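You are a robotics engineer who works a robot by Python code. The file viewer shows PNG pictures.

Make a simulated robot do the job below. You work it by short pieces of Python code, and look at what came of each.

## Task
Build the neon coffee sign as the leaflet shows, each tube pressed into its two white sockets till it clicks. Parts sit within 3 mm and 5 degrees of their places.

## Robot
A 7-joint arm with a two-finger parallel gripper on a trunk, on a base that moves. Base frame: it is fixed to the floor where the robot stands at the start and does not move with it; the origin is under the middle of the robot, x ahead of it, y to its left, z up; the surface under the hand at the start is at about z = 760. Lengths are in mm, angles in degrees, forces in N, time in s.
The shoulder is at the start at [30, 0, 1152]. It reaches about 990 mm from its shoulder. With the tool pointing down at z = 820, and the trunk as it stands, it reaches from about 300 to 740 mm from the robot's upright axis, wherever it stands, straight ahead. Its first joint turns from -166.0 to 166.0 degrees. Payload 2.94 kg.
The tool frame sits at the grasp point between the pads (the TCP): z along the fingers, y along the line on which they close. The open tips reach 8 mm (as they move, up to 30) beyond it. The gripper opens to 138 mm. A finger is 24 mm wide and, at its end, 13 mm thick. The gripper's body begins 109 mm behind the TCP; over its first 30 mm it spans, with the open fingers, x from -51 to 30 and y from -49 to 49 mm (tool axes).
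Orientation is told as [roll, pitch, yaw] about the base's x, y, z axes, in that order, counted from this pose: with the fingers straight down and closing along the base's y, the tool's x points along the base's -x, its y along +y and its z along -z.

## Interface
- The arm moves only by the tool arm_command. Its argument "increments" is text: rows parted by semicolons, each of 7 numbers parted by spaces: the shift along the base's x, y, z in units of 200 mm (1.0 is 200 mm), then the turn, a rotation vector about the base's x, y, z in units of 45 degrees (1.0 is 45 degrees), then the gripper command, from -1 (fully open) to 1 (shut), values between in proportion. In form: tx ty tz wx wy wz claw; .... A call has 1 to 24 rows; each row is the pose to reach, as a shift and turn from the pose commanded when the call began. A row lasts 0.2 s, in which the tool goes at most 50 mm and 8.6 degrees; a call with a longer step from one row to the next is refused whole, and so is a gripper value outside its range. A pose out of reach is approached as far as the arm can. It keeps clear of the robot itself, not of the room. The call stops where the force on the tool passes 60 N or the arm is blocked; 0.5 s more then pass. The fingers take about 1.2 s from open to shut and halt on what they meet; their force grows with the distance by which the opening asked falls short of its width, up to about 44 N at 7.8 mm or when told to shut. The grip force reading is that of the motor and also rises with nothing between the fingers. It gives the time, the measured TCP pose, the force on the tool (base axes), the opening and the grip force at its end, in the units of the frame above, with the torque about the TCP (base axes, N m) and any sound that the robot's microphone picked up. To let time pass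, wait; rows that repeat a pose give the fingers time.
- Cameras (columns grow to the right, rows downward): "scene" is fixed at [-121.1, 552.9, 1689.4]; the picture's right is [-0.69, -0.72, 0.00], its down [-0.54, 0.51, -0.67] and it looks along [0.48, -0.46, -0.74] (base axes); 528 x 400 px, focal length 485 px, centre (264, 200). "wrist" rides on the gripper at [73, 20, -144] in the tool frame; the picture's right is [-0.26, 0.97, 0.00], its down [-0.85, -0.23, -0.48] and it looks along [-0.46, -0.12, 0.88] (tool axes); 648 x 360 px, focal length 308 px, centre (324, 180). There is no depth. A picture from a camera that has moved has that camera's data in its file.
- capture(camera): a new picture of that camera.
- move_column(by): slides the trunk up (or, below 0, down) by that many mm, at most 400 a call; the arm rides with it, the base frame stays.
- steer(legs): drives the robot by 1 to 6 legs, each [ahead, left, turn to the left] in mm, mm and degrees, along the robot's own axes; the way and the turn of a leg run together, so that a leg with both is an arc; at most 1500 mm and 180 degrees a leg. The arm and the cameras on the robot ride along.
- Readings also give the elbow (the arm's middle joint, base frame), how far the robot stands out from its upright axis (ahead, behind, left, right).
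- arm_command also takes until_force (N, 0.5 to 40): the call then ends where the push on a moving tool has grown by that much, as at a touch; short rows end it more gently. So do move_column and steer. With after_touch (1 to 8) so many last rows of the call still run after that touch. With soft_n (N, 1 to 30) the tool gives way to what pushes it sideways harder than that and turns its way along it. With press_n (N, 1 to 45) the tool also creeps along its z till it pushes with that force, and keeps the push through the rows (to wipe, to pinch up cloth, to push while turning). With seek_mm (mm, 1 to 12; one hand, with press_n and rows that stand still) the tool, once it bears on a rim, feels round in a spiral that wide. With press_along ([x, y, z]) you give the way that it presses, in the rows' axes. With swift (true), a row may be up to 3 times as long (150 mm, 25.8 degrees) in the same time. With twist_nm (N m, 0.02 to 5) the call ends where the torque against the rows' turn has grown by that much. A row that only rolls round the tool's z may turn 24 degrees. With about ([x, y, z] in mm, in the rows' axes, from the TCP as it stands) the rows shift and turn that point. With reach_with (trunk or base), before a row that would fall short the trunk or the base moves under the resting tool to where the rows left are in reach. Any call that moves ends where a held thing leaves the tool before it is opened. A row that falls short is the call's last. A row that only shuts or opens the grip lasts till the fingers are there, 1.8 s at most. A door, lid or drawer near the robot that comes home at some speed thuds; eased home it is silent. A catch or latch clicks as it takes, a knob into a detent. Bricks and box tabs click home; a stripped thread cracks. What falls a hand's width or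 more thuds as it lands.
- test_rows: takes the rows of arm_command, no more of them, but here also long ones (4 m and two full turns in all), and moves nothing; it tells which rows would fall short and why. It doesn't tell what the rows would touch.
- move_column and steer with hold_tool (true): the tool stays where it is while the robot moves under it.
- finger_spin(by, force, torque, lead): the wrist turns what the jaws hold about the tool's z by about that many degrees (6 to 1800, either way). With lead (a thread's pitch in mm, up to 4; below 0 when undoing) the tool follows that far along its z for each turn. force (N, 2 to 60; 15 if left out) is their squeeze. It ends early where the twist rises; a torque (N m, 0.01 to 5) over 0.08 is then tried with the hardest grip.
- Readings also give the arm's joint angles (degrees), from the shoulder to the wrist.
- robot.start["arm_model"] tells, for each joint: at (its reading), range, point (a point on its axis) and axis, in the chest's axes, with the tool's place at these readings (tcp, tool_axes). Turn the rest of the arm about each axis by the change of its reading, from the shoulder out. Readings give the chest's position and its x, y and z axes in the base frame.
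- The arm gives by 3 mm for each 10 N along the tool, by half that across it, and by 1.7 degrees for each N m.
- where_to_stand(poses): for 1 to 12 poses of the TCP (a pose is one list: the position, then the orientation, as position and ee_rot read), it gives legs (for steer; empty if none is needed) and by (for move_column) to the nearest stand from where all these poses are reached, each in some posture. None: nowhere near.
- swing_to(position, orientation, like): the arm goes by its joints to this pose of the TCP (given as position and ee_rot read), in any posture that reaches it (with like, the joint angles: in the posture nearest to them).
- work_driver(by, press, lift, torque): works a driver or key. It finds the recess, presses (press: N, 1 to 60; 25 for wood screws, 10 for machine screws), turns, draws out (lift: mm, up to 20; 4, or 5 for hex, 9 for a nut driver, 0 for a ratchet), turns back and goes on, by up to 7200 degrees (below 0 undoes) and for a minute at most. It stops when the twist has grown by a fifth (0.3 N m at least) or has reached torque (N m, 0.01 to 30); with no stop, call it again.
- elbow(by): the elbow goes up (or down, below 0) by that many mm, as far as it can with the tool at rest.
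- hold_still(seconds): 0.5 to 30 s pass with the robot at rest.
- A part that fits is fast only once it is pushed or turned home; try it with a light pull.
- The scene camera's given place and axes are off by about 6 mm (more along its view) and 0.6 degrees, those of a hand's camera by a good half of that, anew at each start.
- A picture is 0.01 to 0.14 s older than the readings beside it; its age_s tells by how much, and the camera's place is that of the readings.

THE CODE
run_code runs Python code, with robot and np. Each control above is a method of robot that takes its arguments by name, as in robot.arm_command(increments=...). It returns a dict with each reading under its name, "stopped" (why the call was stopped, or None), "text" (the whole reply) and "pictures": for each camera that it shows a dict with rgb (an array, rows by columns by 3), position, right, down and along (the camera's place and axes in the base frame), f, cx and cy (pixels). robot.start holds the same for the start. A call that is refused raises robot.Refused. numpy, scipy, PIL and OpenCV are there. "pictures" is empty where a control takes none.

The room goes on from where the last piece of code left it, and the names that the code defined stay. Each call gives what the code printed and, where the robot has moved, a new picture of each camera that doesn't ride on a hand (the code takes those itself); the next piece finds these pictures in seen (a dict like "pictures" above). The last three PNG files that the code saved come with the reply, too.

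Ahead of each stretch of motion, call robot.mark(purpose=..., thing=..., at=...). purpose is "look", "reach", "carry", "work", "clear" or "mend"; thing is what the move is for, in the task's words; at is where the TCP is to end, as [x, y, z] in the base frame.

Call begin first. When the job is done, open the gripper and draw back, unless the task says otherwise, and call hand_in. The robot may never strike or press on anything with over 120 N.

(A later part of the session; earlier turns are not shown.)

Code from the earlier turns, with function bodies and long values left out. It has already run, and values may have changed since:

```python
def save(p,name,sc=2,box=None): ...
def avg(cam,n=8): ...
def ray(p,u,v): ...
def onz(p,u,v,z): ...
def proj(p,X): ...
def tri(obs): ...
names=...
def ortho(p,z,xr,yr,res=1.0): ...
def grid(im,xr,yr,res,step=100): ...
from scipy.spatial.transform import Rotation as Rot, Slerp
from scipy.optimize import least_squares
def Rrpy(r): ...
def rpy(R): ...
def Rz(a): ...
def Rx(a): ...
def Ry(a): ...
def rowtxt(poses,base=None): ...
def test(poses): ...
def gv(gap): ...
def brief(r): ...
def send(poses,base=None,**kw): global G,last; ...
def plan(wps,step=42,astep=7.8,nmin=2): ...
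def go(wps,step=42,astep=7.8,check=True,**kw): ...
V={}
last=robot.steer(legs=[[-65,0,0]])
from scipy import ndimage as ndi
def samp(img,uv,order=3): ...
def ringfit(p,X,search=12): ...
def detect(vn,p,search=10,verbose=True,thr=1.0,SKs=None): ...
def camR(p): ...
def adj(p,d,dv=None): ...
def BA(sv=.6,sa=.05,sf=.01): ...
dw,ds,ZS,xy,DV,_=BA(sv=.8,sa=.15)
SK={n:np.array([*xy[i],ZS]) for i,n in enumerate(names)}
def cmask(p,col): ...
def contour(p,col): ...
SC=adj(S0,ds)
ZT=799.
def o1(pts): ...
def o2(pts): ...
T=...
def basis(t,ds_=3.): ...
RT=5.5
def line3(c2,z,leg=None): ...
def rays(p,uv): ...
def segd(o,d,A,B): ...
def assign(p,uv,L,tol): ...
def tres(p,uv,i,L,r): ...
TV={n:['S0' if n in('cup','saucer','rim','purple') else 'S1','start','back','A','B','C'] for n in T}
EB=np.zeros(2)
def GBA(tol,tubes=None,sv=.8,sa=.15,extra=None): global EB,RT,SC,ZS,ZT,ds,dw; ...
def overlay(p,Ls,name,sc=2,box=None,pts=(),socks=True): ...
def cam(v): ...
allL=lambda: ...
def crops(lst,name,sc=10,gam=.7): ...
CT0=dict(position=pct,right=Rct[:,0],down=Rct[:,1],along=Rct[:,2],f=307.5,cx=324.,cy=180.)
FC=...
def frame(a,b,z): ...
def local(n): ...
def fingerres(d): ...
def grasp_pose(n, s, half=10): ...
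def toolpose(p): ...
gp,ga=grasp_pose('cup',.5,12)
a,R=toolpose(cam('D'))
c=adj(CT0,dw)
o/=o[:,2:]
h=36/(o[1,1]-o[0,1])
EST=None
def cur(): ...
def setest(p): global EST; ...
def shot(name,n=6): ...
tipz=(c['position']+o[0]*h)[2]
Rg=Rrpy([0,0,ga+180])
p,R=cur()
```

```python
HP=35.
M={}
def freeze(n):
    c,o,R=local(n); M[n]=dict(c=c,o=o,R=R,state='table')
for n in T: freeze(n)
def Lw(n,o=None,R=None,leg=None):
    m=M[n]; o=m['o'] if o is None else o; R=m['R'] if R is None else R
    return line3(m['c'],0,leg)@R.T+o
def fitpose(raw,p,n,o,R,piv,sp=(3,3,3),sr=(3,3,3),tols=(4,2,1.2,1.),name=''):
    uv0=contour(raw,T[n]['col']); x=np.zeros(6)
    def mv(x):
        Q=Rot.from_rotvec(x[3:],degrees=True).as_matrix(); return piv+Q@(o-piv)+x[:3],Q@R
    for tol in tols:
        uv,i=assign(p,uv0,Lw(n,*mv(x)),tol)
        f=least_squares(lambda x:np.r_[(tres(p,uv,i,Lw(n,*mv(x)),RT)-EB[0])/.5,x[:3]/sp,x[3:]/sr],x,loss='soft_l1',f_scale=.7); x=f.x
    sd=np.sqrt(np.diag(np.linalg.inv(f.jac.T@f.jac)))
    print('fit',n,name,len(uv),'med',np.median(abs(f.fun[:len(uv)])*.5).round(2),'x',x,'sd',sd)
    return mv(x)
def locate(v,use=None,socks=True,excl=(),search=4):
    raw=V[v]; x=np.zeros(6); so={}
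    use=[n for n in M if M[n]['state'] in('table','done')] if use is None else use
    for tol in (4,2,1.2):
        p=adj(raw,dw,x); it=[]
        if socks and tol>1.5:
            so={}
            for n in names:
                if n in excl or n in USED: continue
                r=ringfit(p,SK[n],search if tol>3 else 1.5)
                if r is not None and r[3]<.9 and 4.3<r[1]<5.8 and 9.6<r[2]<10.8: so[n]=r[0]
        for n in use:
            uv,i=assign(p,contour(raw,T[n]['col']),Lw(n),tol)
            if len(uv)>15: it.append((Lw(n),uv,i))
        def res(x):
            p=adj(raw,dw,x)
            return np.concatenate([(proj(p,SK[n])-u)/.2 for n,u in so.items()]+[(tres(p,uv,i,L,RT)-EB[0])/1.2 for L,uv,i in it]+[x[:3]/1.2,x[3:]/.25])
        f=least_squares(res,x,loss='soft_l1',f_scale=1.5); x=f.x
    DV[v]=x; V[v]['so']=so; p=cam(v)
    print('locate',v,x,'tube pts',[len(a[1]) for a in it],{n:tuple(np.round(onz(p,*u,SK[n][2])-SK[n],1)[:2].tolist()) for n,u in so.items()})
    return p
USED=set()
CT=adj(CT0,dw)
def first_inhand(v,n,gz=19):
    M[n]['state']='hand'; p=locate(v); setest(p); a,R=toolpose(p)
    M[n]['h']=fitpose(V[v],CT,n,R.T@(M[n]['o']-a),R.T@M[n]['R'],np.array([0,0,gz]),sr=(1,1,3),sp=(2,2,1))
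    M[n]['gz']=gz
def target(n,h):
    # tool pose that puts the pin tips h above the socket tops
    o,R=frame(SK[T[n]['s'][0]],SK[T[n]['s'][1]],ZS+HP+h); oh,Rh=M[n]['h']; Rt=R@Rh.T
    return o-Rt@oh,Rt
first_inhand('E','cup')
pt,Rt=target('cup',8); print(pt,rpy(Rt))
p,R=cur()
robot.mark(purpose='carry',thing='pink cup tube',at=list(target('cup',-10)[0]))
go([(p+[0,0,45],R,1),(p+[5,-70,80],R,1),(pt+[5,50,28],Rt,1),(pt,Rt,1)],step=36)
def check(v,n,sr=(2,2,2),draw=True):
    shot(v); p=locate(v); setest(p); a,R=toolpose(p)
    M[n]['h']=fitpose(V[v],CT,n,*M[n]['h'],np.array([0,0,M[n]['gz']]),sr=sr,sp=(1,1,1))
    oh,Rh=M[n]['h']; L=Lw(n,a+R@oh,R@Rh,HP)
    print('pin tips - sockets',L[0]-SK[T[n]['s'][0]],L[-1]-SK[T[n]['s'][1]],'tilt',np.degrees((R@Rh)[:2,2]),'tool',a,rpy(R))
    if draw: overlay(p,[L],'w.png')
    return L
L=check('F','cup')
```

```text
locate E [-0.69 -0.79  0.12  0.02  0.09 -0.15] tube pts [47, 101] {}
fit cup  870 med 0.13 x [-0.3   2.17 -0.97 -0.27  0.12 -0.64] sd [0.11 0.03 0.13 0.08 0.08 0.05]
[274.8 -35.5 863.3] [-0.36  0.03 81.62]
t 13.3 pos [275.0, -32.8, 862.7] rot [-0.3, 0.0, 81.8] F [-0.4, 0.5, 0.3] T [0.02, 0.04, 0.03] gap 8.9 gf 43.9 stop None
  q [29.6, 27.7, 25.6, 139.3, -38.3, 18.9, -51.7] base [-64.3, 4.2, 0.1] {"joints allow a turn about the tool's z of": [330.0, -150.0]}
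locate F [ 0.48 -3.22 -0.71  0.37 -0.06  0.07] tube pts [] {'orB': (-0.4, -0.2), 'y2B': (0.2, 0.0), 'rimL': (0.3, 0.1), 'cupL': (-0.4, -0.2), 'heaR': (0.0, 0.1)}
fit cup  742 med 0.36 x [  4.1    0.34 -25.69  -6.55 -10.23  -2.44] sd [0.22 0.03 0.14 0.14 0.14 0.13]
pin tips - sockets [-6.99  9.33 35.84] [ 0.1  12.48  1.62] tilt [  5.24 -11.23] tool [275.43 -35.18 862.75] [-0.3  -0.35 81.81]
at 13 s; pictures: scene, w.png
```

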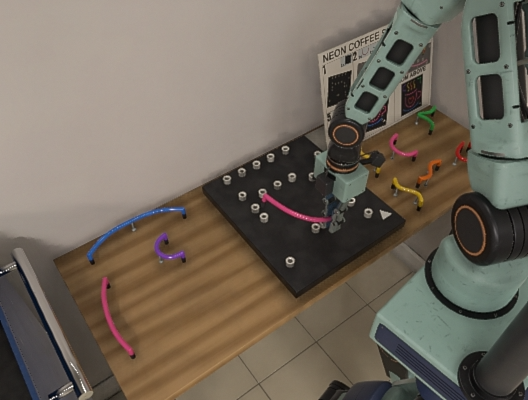

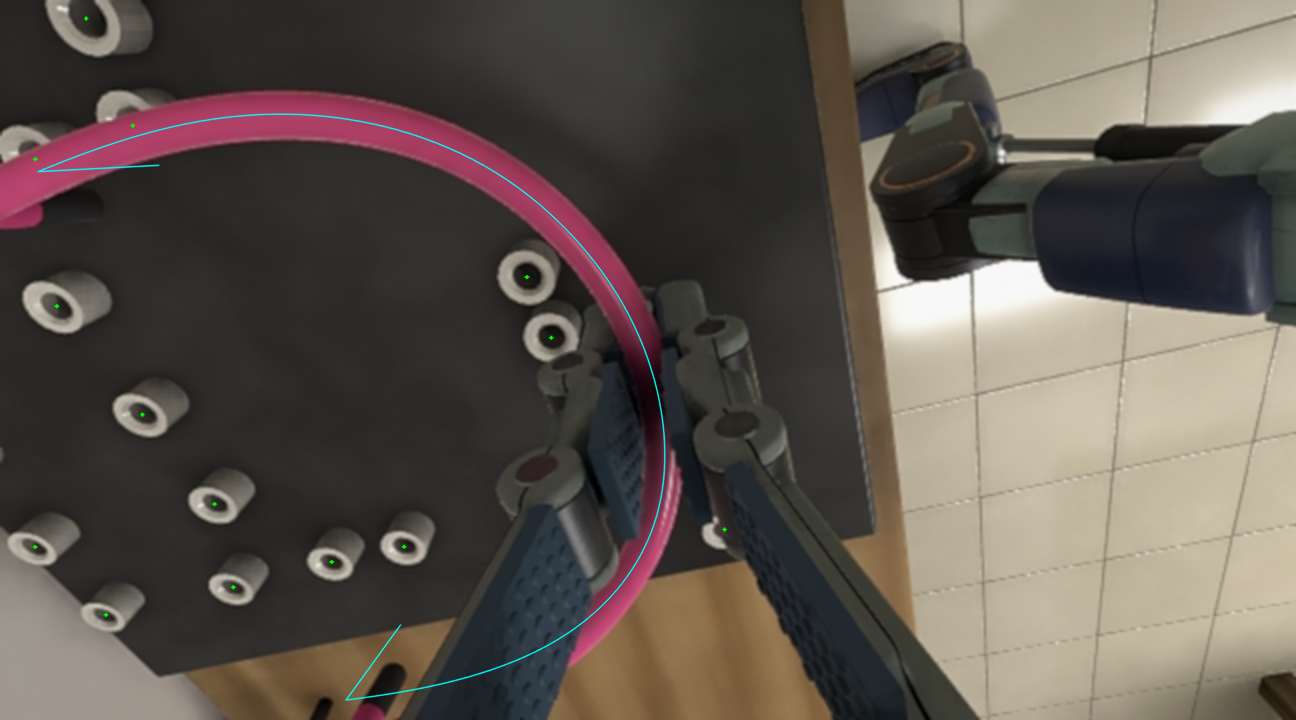

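```python
SF=avg('scene',8); F2=avg('wrist',4); print(abs(F2['rgb']-V['F']['rgb']).mean(),abs(F2['rgb']-V['F']['rgb']).max())
pF=cam('F'); a,R=toolpose(pF)
aE,RE=toolpose(cam('E')); h0=(RE.T@(M['cup']['o']-aE),RE.T@M['cup']['R'])
def globalfit(n,h0,views,a,R,N=60,gz=19,sp=(5,1,15),sr=(12,12,3),seed=0):
    piv=np.array([0,0,gz]); rng=np.random.default_rng(seed)
    def mv(x):
        Q=Rot.from_rotvec(x[3:],degrees=True).as_matrix(); return piv+Q@(h0[0]-piv)+x[:3],Q@h0[1]
    def res(x):
        oh,Rh=mv(x); L=Lw(n,a+R@oh,R@Rh); L=np.vstack([L[:2],L[2:-2:3],L[-2:]]); r=[]
        for p,uv in views:
            D,z,t=segd(p['position'],rays(p,uv)[:,None],L[None,:-1],L[None,1:]); r.append(((D-RT)/z*p['f']).min(1)+.2)
        return np.concatenate(r+[x/30])
    out=[]
    for k in range(N):
        f=least_squares(res,rng.normal(size=6)*np.r_[sp,sr],loss='soft_l1',f_scale=.5,max_nfev=30); out.append((f.cost,f.x))
    out.sort(key=lambda o:o[0]); [print(o) for o in out[:3]]
    return mv(out[0][1])
uw=contour(V['F'],'pink')[::4]; us=contour(SF,'pink'); us=us[(us[:,0]>250)&(us[:,0]<360)&(us[:,1]>170)]
M['cup']['h']=globalfit('cup',h0,[(pF,uw),(SC,us)],a,R,N=12)
oh,Rh=M['cup']['h']; L=Lw('cup',a+R@oh,R@Rh,HP); print(L[0]-SK['cupL'],L[-1]-SK['cupR'])
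overlay(pF,[L],'w.png'); overlay(adj(SF,ds),[L],'s.png',8,(230,140,390,270)); crops([(V['E'],(230,110,420,330)),(V['F'],(230,110,420,330))],'w0.png',4,.55)
```

```text
2.0493920038866027 7.25
(np.float64(69.14173394981037), array([ 15.03,   1.24, -23.8 ,   1.33, -10.43,  -9.99]))
(np.float64(69.14173405681674), array([ 15.03,   1.24, -23.8 ,   1.33, -10.43,  -9.99]))
(np.float64(69.1417340624862), array([ 15.03,   1.24, -23.8 ,   1.33, -10.43,  -9.99]))
[-13.9   13.32  53.75] [17.31 15.79 19.99]
at 13 s; pictures: w.png, s.png, w0.png
```

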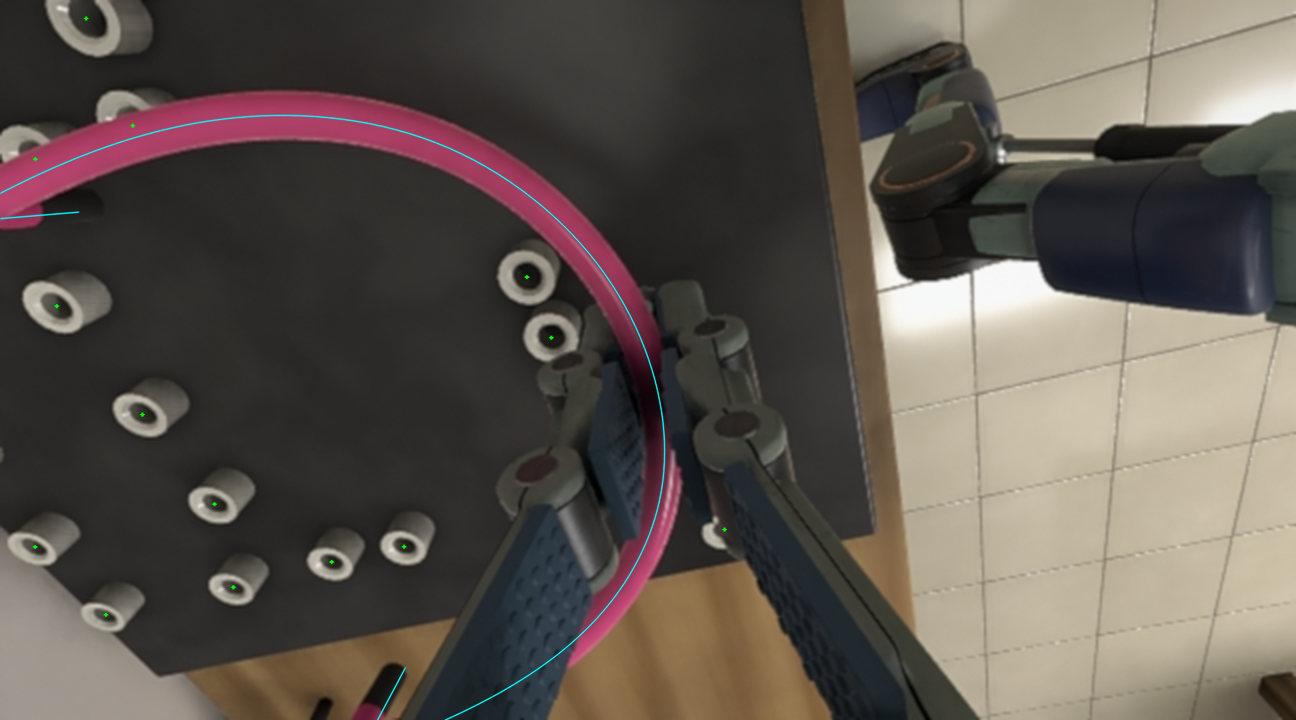

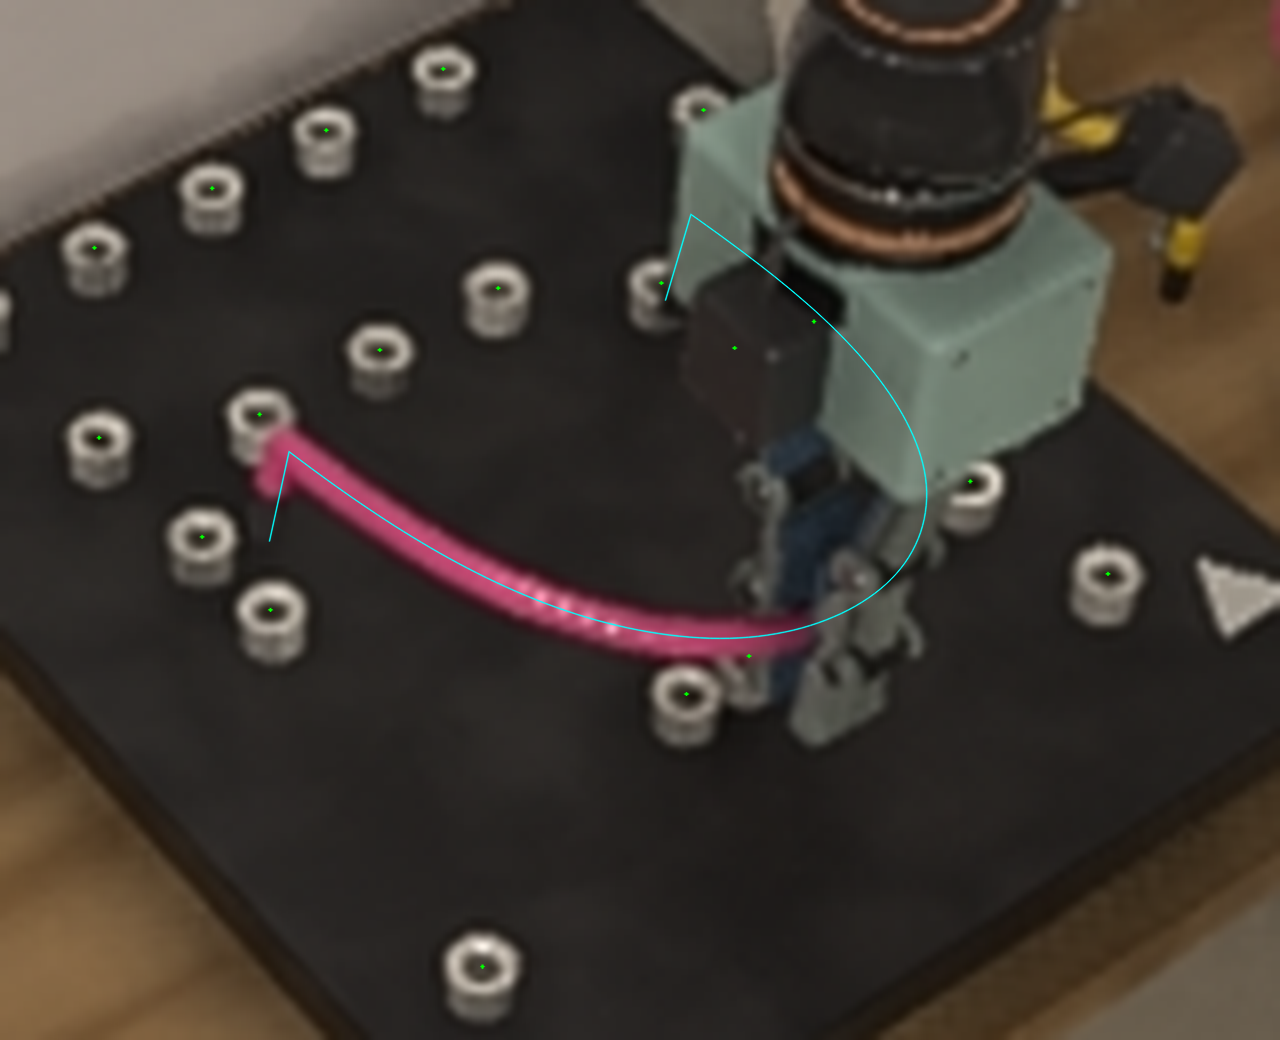

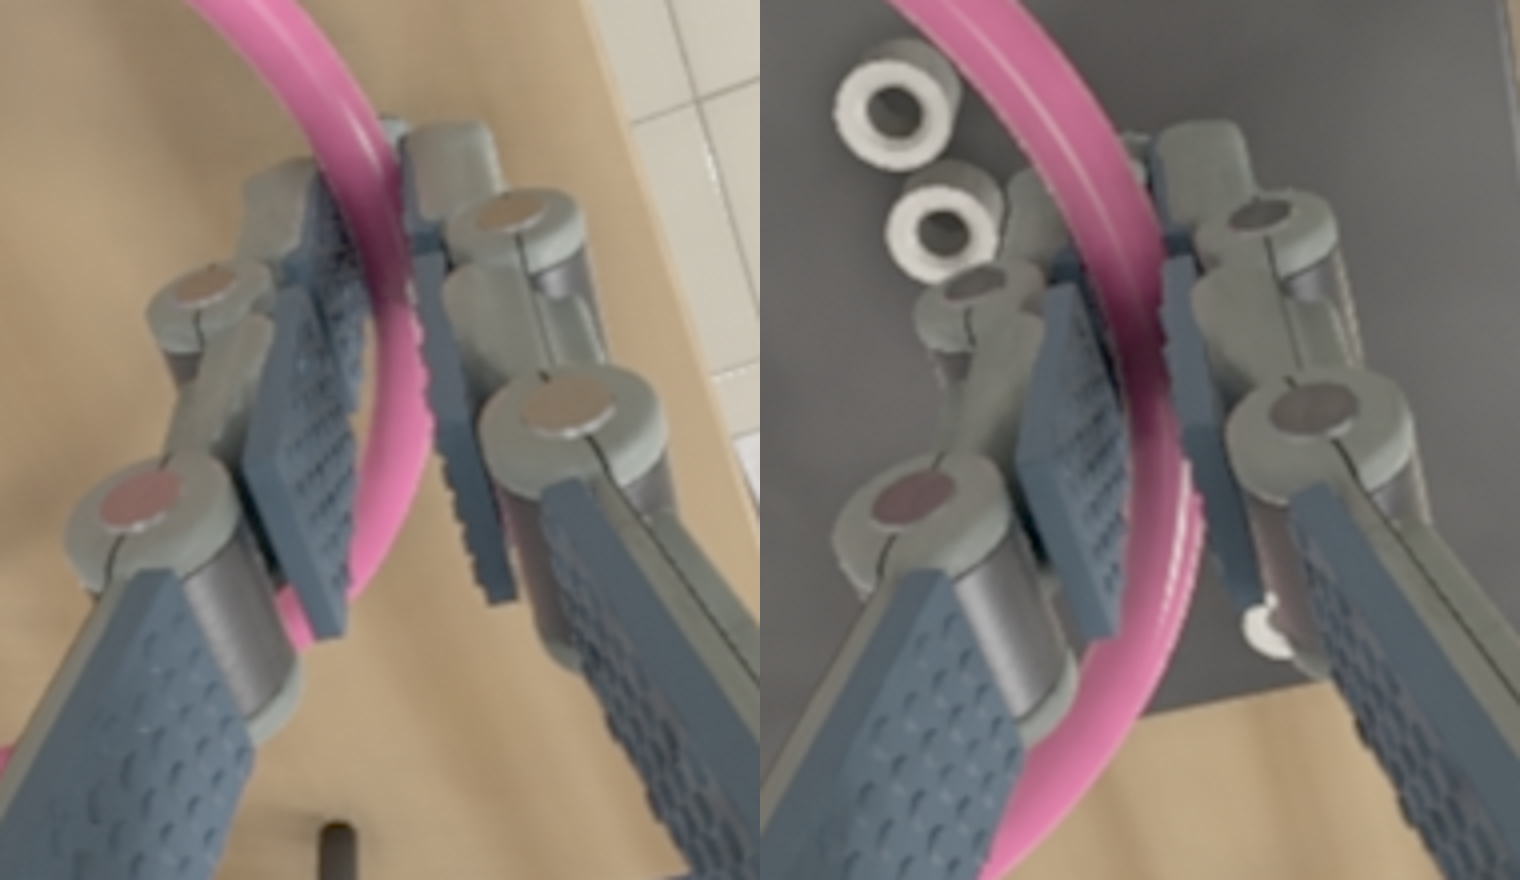

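```python
def ringfit(p,X,search=12):
    if '_g' not in p: p['_g']=ndi.spline_filter(np.asarray(p['rgb'],float).min(2))
    g=p['_g']; H,Wd=g.shape
    sp=lambda uv:ndi.map_coordinates(g,[uv[...,1]-.5,uv[...,0]-.5],order=3,prefilter=False,mode='nearest')
    uv=proj(p,X)
    if (X-p['position'])@p['along']<20 or not(6<uv[0]<Wd-6 and 6<uv[1]<H-6): return None
    a=np.linspace(0,2*np.pi,48,endpoint=False); e=np.stack([np.cos(a),np.sin(a),0*a],1)
    o=np.arange(-search,search+.1,.5); O=np.stack(np.meshgrid(o,o,[0],indexing='ij'),-1).reshape(-1,1,3)
    ring=sp(proj(p,X+O+8.7*e[::2])); out=sp(proj(p,X+O+11.8*e[::2])); hole=sp(proj(p,X+O+2.5*e[::4]))
    sc=ring.mean(1)-.3*hole.mean(1)-.7*out.mean(1); i=sc.argmax()
    if sc[i]<35: return None
    C=X+O[i,0]
    for it in range(3):
        rr=np.arange(8.3,12.6,.05); UV=proj(p,C+rr[None,:,None]*e[:,None,:]); pr=sp(UV); d=np.gradient(pr,axis=1); j=d.argmin(1); r2=rr[j]
        ok=(j>1)&(j<len(rr)-2)&(pr[:,0]>.8*np.percentile(pr[:,0],75))&(UV.min((1,2))>1)&(UV[...,0].max(1)<Wd-1)&(UV[...,1].max(1)<H-1)
        if ok.sum()<30: return None
        f=least_squares(lambda x:(r2-x[2]-e[:,:2]@x[:2])[ok],[0,0,10.2],loss='cauchy',f_scale=.25)
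        C=C+[*f.x[:2],0]
    return proj(p,C),5.,f.x[2],1.5*np.median(abs(f.fun)),sc[i]
OBS={}
detect('scene',SC,2,thr=.8)
for v in ('start','back','A','B','C','F'): detect(v,cam(v),3,thr=.5)
GBA(1.5,extra=fingerres,sa=.2,sv=1); o=GBA(1.5,extra=fingerres,sa=.2,sv=1); print(o[1],fingerres(dw),DV)
for v in ('scene','start','back','A','B','F'):
    p=SC if v=='scene' else cam(v); print(v,{n:np.round(onz(p,*u,ZS)-SK[n],1)[:2].tolist() for (a_,n),u in OBS.items() if a_==v})
CT=adj(CT0,dw)
for n in T:
    c,o,R=local(n); M[n].update(c=c,o=o,R=R)
pF=cam('F'); a,R=toolpose(pF); print(a,rpy(R))
M['cup']['h']=fitpose(V['F'],CT,'cup',*M['cup']['h'],np.array([0,0,-5.]),sr=(9,9,9),sp=(9,9,9))
oh,Rh=M['cup']['h']; L=Lw('cup',a+R@oh,R@Rh,HP); print(L[0]-SK['cupL'],L[-1]-SK['cupR'])
overlay(pF,[L],'w.png'); overlay(adj(SF,ds),[L],'s.png',8,(230,140,390,270))
```

```text
scene ['purT', 'y1T', 'orT', 'y2T', 'grT', 'grB', 'purB', 'y1B', 'orB', 'y2B', 'rimR', 'cupR', 'hanT', 'rimL', 'cupL', 'hanB', 'sauR', 'heaR', 'heaL', 'sauL']
start ['grT', 'grB', 'hanB', 'sauR']
back ['y1T', 'grB', 'sauR', 'heaR']
A ['purT', 'y1T', 'orT', 'y2T', 'grT', 'grB', 'purB', 'y1B', 'orB', 'y2B', 'rimR', 'cupR', 'hanT', 'rimL', 'cupL', 'hanB', 'sauR', 'heaR', 'heaL', 'sauL']
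B ['purT', 'y1T', 'grT', 'grB', 'purB', 'y1B', 'y2B', 'rimR', 'cupR', 'hanT', 'rimL', 'cupL', 'hanB', 'heaR', 'heaL', 'sauL']
C []
F ['purT', 'y1T', 'purB', 'y1B', 'orB', 'y2B', 'rimL', 'cupL', 'heaR', 'heaL']
dw [-1.98 -3.54  2.13  0.24  0.16 -0.1 ] [0.32 1.13 1.98 0.09 0.09 0.1 ] 
ds [  3.38 -11.16   1.14  -0.25  -0.26   0.08] ZS,ZT,RT [804.39 795.91   5.02  -0.19  -0.13] [2.31 2.3  0.03]
dw [-1.96 -3.57  2.1   0.24  0.16 -0.1 ] [0.33 1.14 1.99 0.1  0.09 0.1 ] 
ds [  3.5  -11.12   1.25  -0.25  -0.26   0.08] ZS,ZT,RT [804.47 796.     5.01  -0.19  -0.13] [2.33 2.33 0.03]
{'cup': np.float64(-0.3), 'saucer': np.float64(-0.0), 'rim': np.float64(-0.1), 'purple': np.float64(-0.1), 'yB': np.float64(-0.3), 'yA': np.float64(-0.3), 'orange': np.float64(-0.2), 'handle': np.float64(-0.3), 'heart': np.float64(0.9), 'green': np.float64(-0.4)} [ 0.45 -0.55 -0.8  -0.38 -0.2 ] {'A': array([ 0.63, -0.38, -0.4 , -0.35, -0.05,  0.21]), 'B': array([ 0.38, -1.23, -0.5 ,  0.06, -0.03, -0.13]), 'back': array([ 0.98, -1.46, -0.1 , -0.12, -0.1 ,  0.03]), 'start': array([ 0.69, -1.41,  0.63, -0.18, -0.12, -0.02]), 'C': array([ 0.51, -1.41,  1.03, -0.34,  0.04, -0.03]), 'D': array([-0.91, -0.04,  0.08, -0.19,  0.1 , -0.21]), 'E': array([-0.69, -0.79,  0.12,  0.02,  0.09, -0.15]), 'F': array([ 0.52, -2.17, -0.55,  0.06, -0.02,  0.01])}
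scene {'purT': [0.1, 0.0], 'y1T': [0.1, 0.1], 'orT': [-0.1, -0.1], 'y2T': [-0.4, 0.6], 'grT': [0.2, -0.0], 'grB': [-0.2, 0.0], 'purB': [0.1, 0.0], 'y1B': [-0.1, -0.1], 'orB': [0.0, 0.1], 'y2B': [-0.2, 0.2], 'rimR': [-0.2, 0.2], 'cupR': [-0.1, 0.1], 'hanT': [-0.2, 0.0], 'rimL': [-0.0, -0.1], 'cupL': [0.1, -0.1], 'hanB': [-0.1, 0.0], 'sauR': [-0.0, -0.0], 'heaR': [-0.0, -0.2], 'heaL': [-0.0, 0.1], 'sauL': [0.2, -0.2]}
start {'grT': [0.0, -0.2], 'grB': [-0.0, 0.1], 'hanB': [-0.0, 0.1], 'sauR': [-0.0, 0.1]}
back {'y1T': [0.0, -0.2], 'grB': [0.2, 0.0], 'sauR': [-0.0, -0.0], 'heaR': [-0.0, -0.1]}
A {'purT': [0.0, 0.0], 'y1T': [-0.1, -0.0], 'orT': [0.1, 0.0], 'y2T': [0.0, -0.1], 'grT': [-0.0, 0.1], 'grB': [0.0, 0.1], 'purB': [-0.0, 0.0], 'y1B': [-0.0, 0.0], 'orB': [-0.0, 0.0], 'y2B': [-0.1, 0.1], 'rimR': [-0.0, -0.0], 'cupR': [-0.0, -0.0], 'hanT': [0.1, 0.0], 'rimL': [-0.1, 0.0], 'cupL': [-0.0, 0.1], 'hanB': [-0.0, -0.1], 'sauR': [0.0, -0.1], 'heaR': [-0.0, -0.1], 'heaL': [0.0, -0.0], 'sauL': [-0.0, -0.1]}
B {'purT': [0.0, 0.0], 'y1T': [-0.1, 0.1], 'grT': [-0.1, 0.0], 'grB': [-0.0, -0.1], 'purB': [-0.0, -0.0], 'y1B': [-0.0, 0.0], 'y2B': [-0.0, -0.1], 'rimR': [0.0, -0.0], 'cupR': [0.0, 0.0], 'hanT': [-0.0, -0.0], 'rimL': [0.1, 0.0], 'cupL': [0.0, -0.0], 'hanB': [0.0, 0.0], 'heaR': [0.0, 0.0], 'heaL': [0.0, 0.0], 'sauL': [-0.0, 0.1]}
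F {'purT': [-0.1, -0.0], 'y1T': [0.0, 0.0], 'purB': [0.0, 0.0], 'y1B': [0.0, -0.0], 'orB': [-0.0, -0.0], 'y2B': [0.0, 0.0], 'rimL': [0.0, -0.0], 'cupL': [-0.0, -0.0], 'heaR': [-0.0, 0.0], 'heaL': [-0.0, -0.0]}
[275.43 -34.94 862.49] [-0.3  -0.03 81.76]
fit cup  835 med 0.23 x [-1.31  0.32 -1.85 -1.96 -0.39  1.01] sd [0.12 0.03 0.12 0.14 0.11 0.08]
[-12.04  13.23  49.76] [14.39 15.49 14.78]
at 13 s; pictures: w.png, s.png
```

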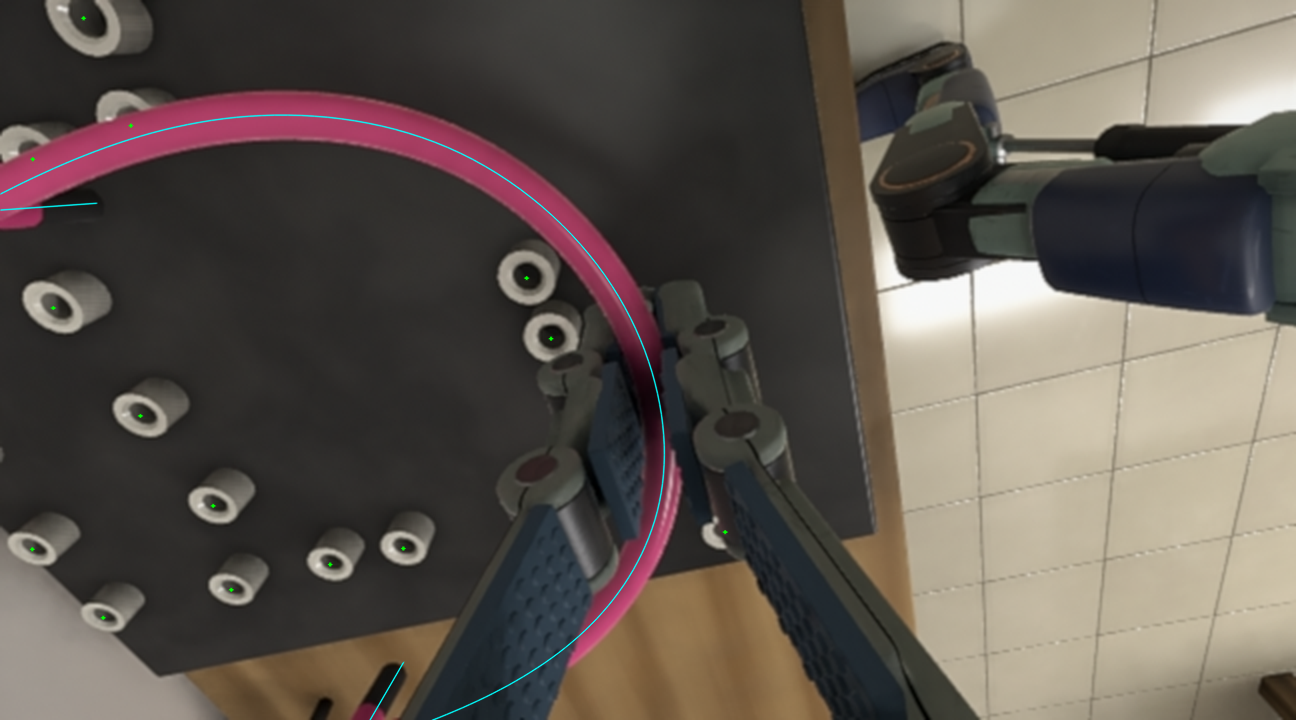

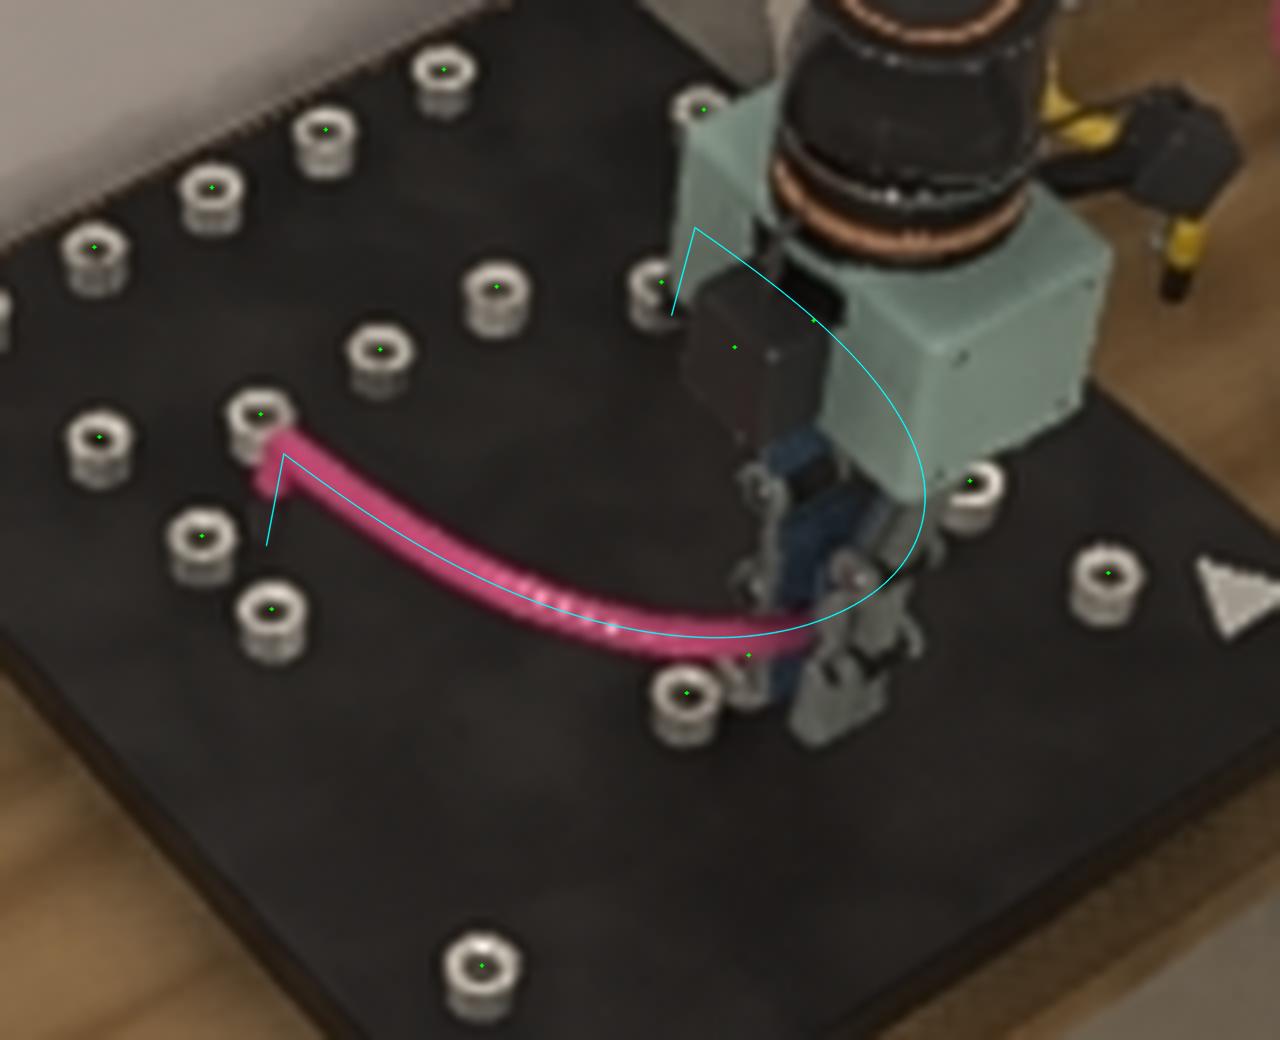

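```python
RP=4.5
def pinpts(raw,p,L,w=3.):
    # edge points of the black pins: sides and tip
    if '_l' not in raw: raw['_l']=np.asarray(raw['rgb'],float).max(2)
    g=raw['_l']; H,Wd=g.shape; side=[]; tips=[]
    for k,(tip,top) in enumerate(((L[0],L[1]),(L[-1],L[-2]))):
        ax=(top-tip)/np.linalg.norm(top-tip); v=tip-p['position']; dist=v@p['along']; v/=np.linalg.norm(v); s=np.cross(ax,v); s/=np.linalg.norm(s); t=np.cross(ax,s)
        t*=np.sign(t@(-v))
        cand=[(tip+ax*h,sg*s,0) for h in np.arange(3,15,1.) for sg in(1,-1)]+[(tip+ax*.0,np.cos(a_)*t+np.sin(a_)*s,1) for a_ in np.radians(np.arange(-50,51,10))]
        for c,d,kind in cand:
            u0=proj(p,c+RP*d); nn=proj(p,c+(RP+.1)*d)-u0
            if kind==0: tt=proj(p,c+RP*d+ax*.1)-u0; tt/=np.linalg.norm(tt); nn=nn-(nn@tt)*tt
            nn/=np.linalg.norm(nn); ts=np.arange(-w,w+.01,.1); U=u0+ts[:,None]*nn
            if U.min()<2 or U[:,0].max()>Wd-2 or U[:,1].max()>H-2: continue
            pr=samp(g,U); gr=np.gradient(pr); j=gr.argmax()
            if j<5 or j>len(ts)-6 or pr[:j].min()>38 or pr[j:].max()-pr[:j].min()<12 or pr[0]>45: continue
            (tips if kind else side).append((k,*U[j],*nn,*(d@np.c_[s,t])))
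    return np.array(side).reshape(-1,7),np.array(tips).reshape(-1,7)
def fit2(n,views,o,R,piv,sp=(9,9,9),sr=(9,9,9),tols=(4,2,1.2),pins=True,verbose=True):
    # views: (raw, camera, weight); world-frame pose of tube n
    x=np.r_[np.zeros(6),np.zeros(len(views)),0]
    def mv(x):
        Q=Rot.from_rotvec(x[3:6],degrees=True).as_matrix(); return piv+Q@(o-piv)+x[:3],Q@R
    for tol in tols:
        L=Lw(n,*mv(x)); it=[]
        for raw,p,w in views:
            uv,i=assign(p,contour(raw,T[n]['col']),L,tol*(2 if p['f']>400 else 1)); K=len(L)-1
            I=np.clip(i[:,None]+np.arange(-3,4),0,K-1); it.append((p,uv,I,w*np.where((i<2)|(i>K-3),2.,1.)))
        ps=pinpts(views[0][0],views[0][1],Lw(n,*mv(x),HP))[0] if pins and tol<3 else np.zeros((0,7))
        def res(x,det=False):
            L=Lw(n,*mv(x)); r=[]
            for k,(p,uv,I,w) in enumerate(it):
                if len(uv)==0: r.append(np.zeros(0)); continue
                D,z,t=segd(p['position'],rays(p,uv)[:,None],L[I],L[I+1]); r.append((((D-RT)/z*p['f']).min(1)-x[6+k])*(1 if det else w))
            if len(ps):
                LP=Lw(n,*mv(x),HP+5); i=np.where(ps[:,0]==0,0,len(LP)-2); r.append((tres(views[0][1],ps[:,1:3],i,LP,RP)-x[-1])*(1 if det else 3))
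            if det: return r
            return np.concatenate(r+[x[:3]/sp,x[3:6]/sr,x[6:]/.3])
        f=least_squares(res,x,loss='cauchy',f_scale=.8 if tol<3 else 3,max_nfev=40); x=f.x
    sd=np.sqrt(np.diag(np.linalg.inv(f.jac.T@f.jac+1e-6*np.eye(len(x)))))
    if verbose: print('fit',n,[(len(r),float(np.median(abs(r)).round(2))) for r in res(x,True) if len(r)],'x',x,'sd',sd[:6])
    return mv(x)
oh,Rh=M['cup']['h']; o,Rw=a+R@oh,R@Rh
for vw in ([(V['F'],pF,2)],[(V['F'],pF,2),(SF,SC,3)]):
    o,Rw=fit2('cup',vw,o,Rw,a); L=Lw('cup',o,Rw,HP); print(L[0]-SK['cupL'],L[-1]-SK['cupR'])
M['cup']['h']=(R.T@(o-a),R.T@Rw)
overlay(pF,[L],'w.png'); overlay(adj(SF,ds),[L],'s.png',8,(230,140,390,270))
for v,n in (('D','purple'),('D','rim'),('D','cup'),('C','saucer'),('C','rim'),('start','handle')):
    p=cam(v); L=Lw(n,leg=HP); s_,t_=pinpts(V[v],p,L); i=np.where(s_[:,0]==0,0,len(L)-2); D,z,_=segd(p['position'],rays(p,s_[:,1:3]),L[i],L[i+1])
    hs=[]
    for q in t_:
        c=L[0 if q[0]==0 else -1]; zs=np.arange(-4,4,.05); rr=np.array([np.linalg.norm((onz(p,q[1],q[2],c[2]+z_)-c)[:2]) for z_ in zs]); hs.append(HP-zs[abs(rr-RP).argmin()])
    print(v,n,len(s_),'radius',np.median(D).round(2),'length',np.round(np.median(hs),1))
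```

```text
fit cup [(836, 0.12), (33, 0.3)] x [ 0.3   0.59 -0.61  0.3  -0.27 -0.38  0.1   0.07] sd [0.05 0.09 0.12 0.1  0.13 0.06]
[-11.16  12.96  50.22] [14.26 15.39 14.32]
fit cup [(838, 0.12), (137, 0.12), (34, 0.16)] x [ 0.12  0.09 -0.21  0.2  -0.32 -0.09  0.11  0.06  0.15] sd [0.04 0.07 0.11 0.06 0.1  0.04]
[-10.87  12.87  51.07] [14.48 15.42 14.57]
D purple 42 radius 4.65 length 33.2
D rim 48 radius 4.4 length 32.8
D cup 24 radius 4.54 length 32.5
C saucer 24 radius 4.6 length 32.6
C rim 48 radius 4.5 length 33.1
start handle 31 radius 4.96 length 32.1
at 13 s; pictures: w.png, s.png
```

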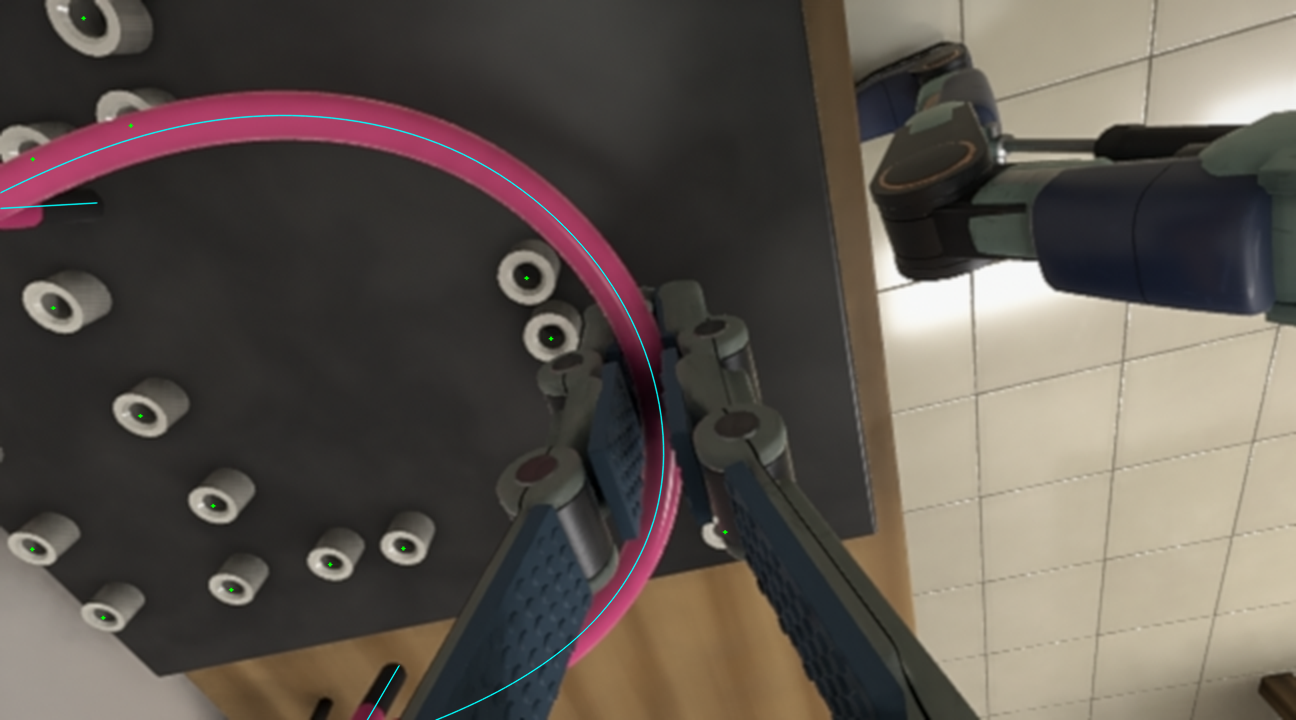

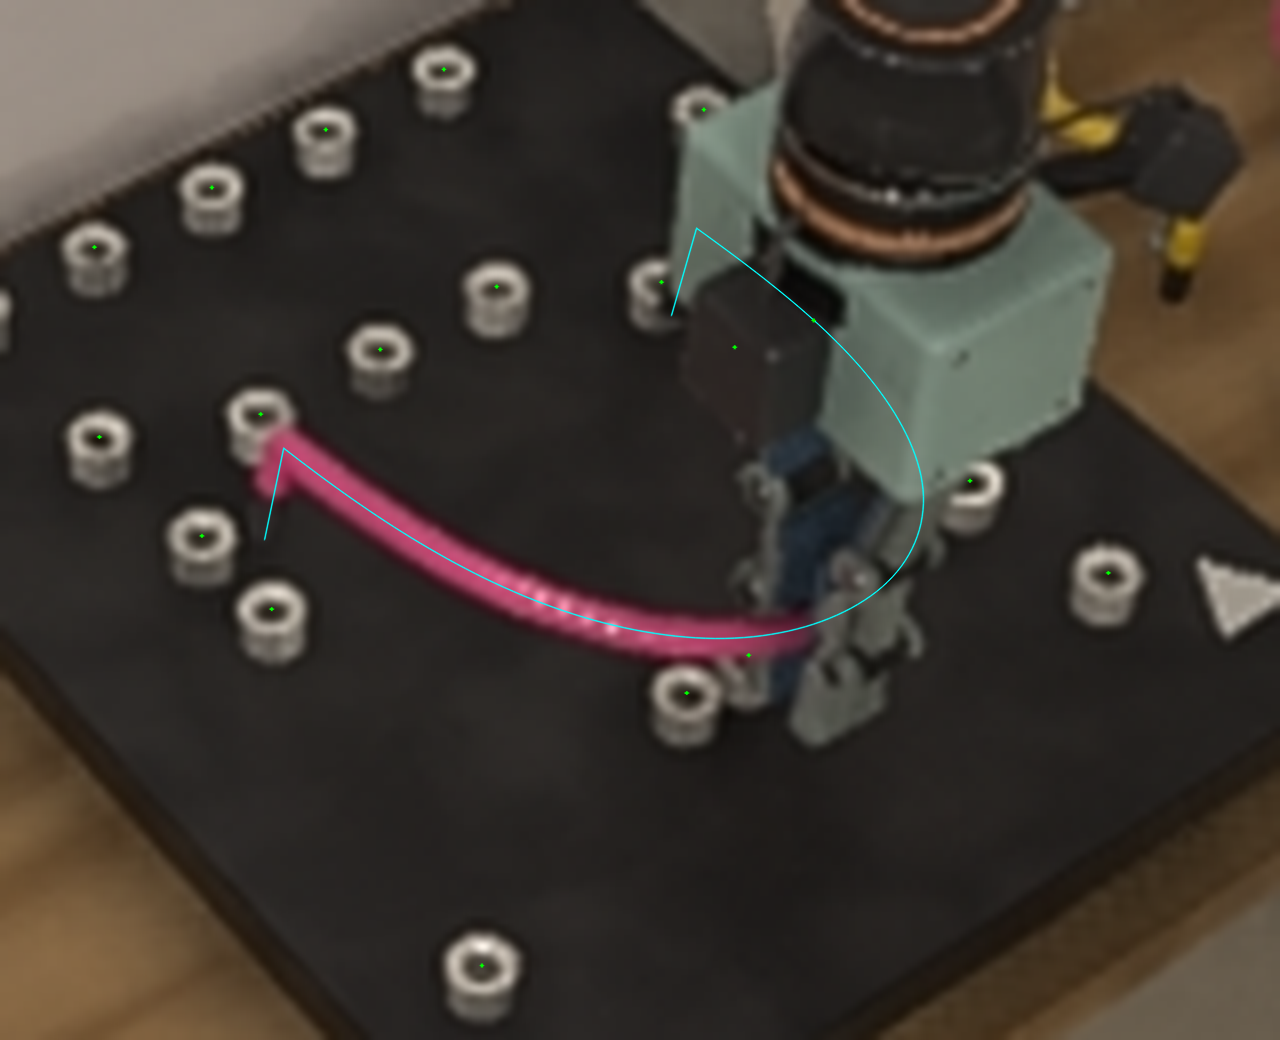

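```python
HP=34.
def locate(v,use=None,excl=(),search=4,verbose=True):
    raw=V[v]; x=np.array([.4,-1.2,0,-.15,0,0]); xb=x.copy(); so={}
    use=[n for n in M if M[n]['state'] in('table','done')] if use is None else use
    for tol in (4,2,1.2):
        p=adj(raw,dw,x); it=[]
        if tol>1.5:
            so={}
            for n in names:
                if n in excl or n in USED: continue
                r=ringfit(p,SK[n],search if tol>3 else 1.5)
                if r is not None and r[3]<.45 and 9.8<r[2]<10.7: so[n]=r[0]
        for n in use:
            uv,i=assign(p,contour(raw,T[n]['col']),Lw(n),tol)
            if len(uv)>15: it.append((Lw(n),uv,i))
        def res(x):
            p=adj(raw,dw,x)
            return np.concatenate([(proj(p,SK[n])-u)/.12 for n,u in so.items()]+[(tres(p,uv,i,L,RT)+.05)/1.5 for L,uv,i in it]+[(x-xb)[:3]/1.2,(x-xb)[3:]/.25])
        f=least_squares(res,x,loss='soft_l1',f_scale=1.); x=f.x
    DV[v]=x; V[v]['so']=so; p=cam(v)
    if verbose: print('locate',v,x,'tube pts',[len(a[1]) for a in it],{n:float(np.linalg.norm(onz(p,*u,SK[n][2])-SK[n]).round(1)) for n,u in so.items()})
    return p
def check(v,n,scene=True,draw=True,sp=(2,2,2),sr=(3,3,3)):
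    shot(v); p=locate(v); setest(p); a,R=toolpose(p); oh,Rh=M[n]['h']
    vw=[(V[v],p,2)]
    if scene: V[v]['scene']=avg('scene',6); vw.append((V[v]['scene'],SC,3))
    o,Rw=fit2(n,vw,a+R@oh,R@Rh,a+R[:,2]*M[n]['gz'],sp=sp,sr=sr)
    M[n]['h']=(R.T@(o-a),R.T@Rw); L=Lw(n,o,Rw,HP); M[n]['w']=(o,Rw)
    print('pin tips - sockets',L[0]-SK[T[n]['s'][0]],L[-1]-SK[T[n]['s'][1]],'tilt',np.degrees(Rw[:2,2]),'tool',a,rpy(R))
    if draw: overlay(p,[L],'w.png')
    return L
M['cup']['gz']=-7
setest(pF)
pt,Rt=target('cup',5); print(pt,rpy(Rt))
go([(pt,Rt,1)],step=10,astep=4)
L=check('G','cup')
```

```text
[276.98 -25.   834.61] [-0.87 11.61 73.82]
t 14.6 pos [276.6, -24.1, 834.1] rot [-1.0, 11.3, 73.9] F [0.0, -0.5, -0.7] T [-0.03, 0.02, -0.04] gap 8.9 gf 44.1 stop None
  q [3.5, 32.8, 9.3, 136.4, -49.3, 21.2, -21.9] base [-64.3, 4.2, 0.1] {"joints allow a turn about the tool's z of": [300.0, -170.0]}
locate G [ 0.4  -1.2   0.   -0.15  0.    0.  ] tube pts [] {}
fit cup [(859, 0.12), (146, 0.24), (37, 0.24)] x [ 0.11  0.16  0.25  0.63 -0.38 -0.17  0.09  0.05  0.07] sd [0.03 0.07 0.12 0.08 0.12 0.04]
pin tips - sockets [0.78 0.36 7.23] [0.99 0.68 4.97] tilt [-0.6  -0.64] tool [277.43 -25.1  834.4 ] [-1.08 11.53 73.99]
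at 15 s; pictures: scene, w.png
```

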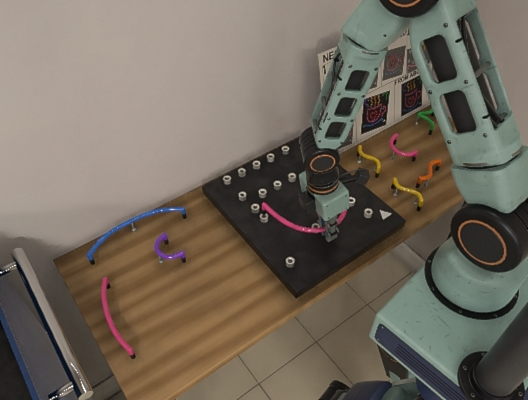

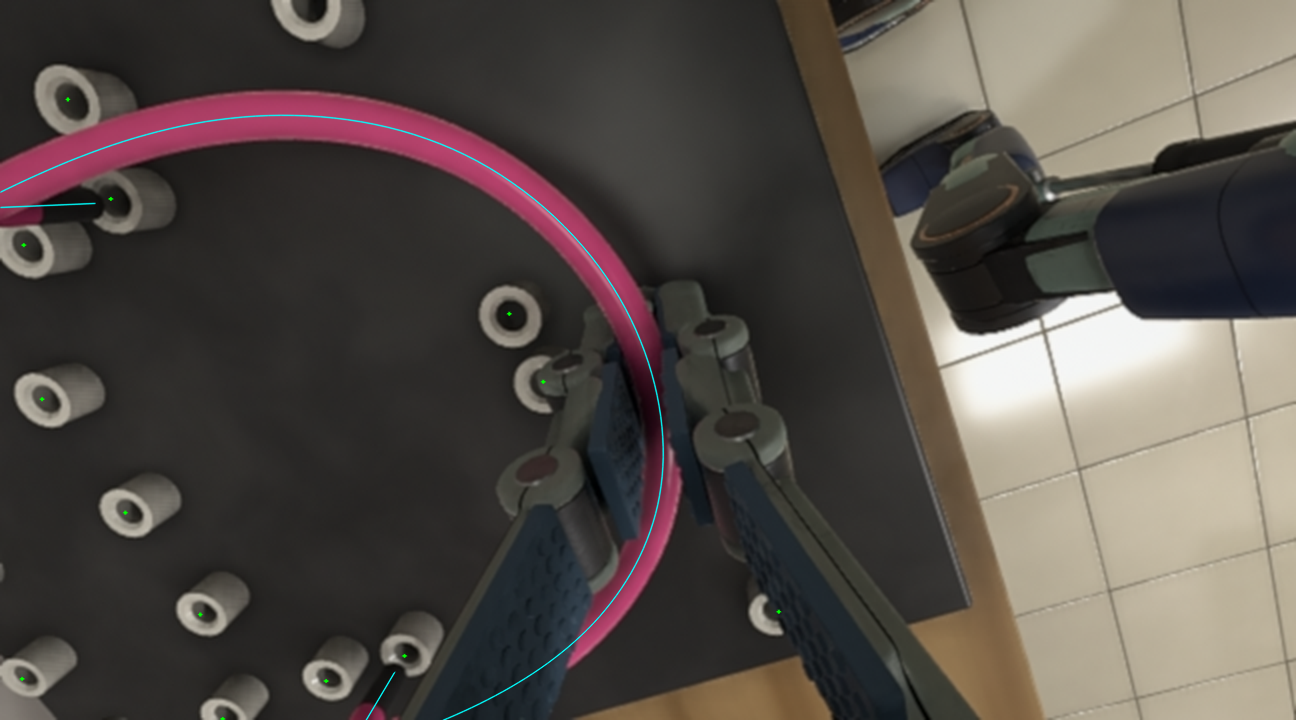

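```python
p=cam('G')
for n in names: print(n,ringfit(p,SK[n],3))
print([ (n,round(r[2],2)) for n in names for r in [ringfit(cam('F'),SK[n],3)] if r])
crops([(V['G'],(0,25,100,145)),(V['G'],(140,280,240,360))],'w0.png',8,.6)
```

```text
purT None
y1T (array([ 11.51, 339.05]), 5.0, np.float64(9.542055891176178), np.float64(0.15927668088087754), np.float64(72.40634548427272))
orT None
y2T None
grT None
grB None
purB None
y1B (array([100.74, 307.39]), 5.0, np.float64(9.707661038364291), np.float64(0.11175992578805308), np.float64(108.41021019076408))
orB (array([ 63.13, 256.82]), 5.0, np.float64(9.730065656536697), np.float64(0.10623809289699443), np.float64(107.39848553445125))
y2B (array([ 21.25, 200.47]), 5.0, np.float64(9.762149393794479), np.float64(0.08968166958324027), np.float64(106.87556444503372))
rimR None
cupR (array([ 55.69, 100.85]), 5.0, np.float64(9.57672152174422), np.float64(0.12360178312587633), np.float64(43.61334820630884))
hanT (array([33.67, 50.71]), 5.0, np.float64(9.710243492392285), np.float64(0.0824617547484251), np.float64(87.49247080966735))
rimL (array([163.56, 340.28]), 5.0, np.float64(9.663827109461383), np.float64(0.09690458762806473), np.float64(106.47034975350421))
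cupL (array([202.65, 327.9 ]), 5.0, np.float64(9.668307647576716), np.float64(0.1042835983915496), np.float64(70.95933790278575))
hanB None
sauR None
heaR (array([255.18, 158.61]), 5.0, np.float64(9.706081796200086), np.float64(0.07307175926756096), np.float64(99.94990888531227))
heaL None
sauL None
[('purT', np.float64(9.73)), ('y1T', np.float64(9.69)), ('purB', np.float64(9.85)), ('y1B', np.float64(9.8)), ('orB', np.float64(9.79)), ('y2B', np.float64(9.74)), ('rimL', np.float64(9.84)), ('cupL', np.float64(9.86)), ('heaR', np.float64(9.73)), ('heaL', np.float64(9.76))]
at 15 s; pictures: w0.png
```

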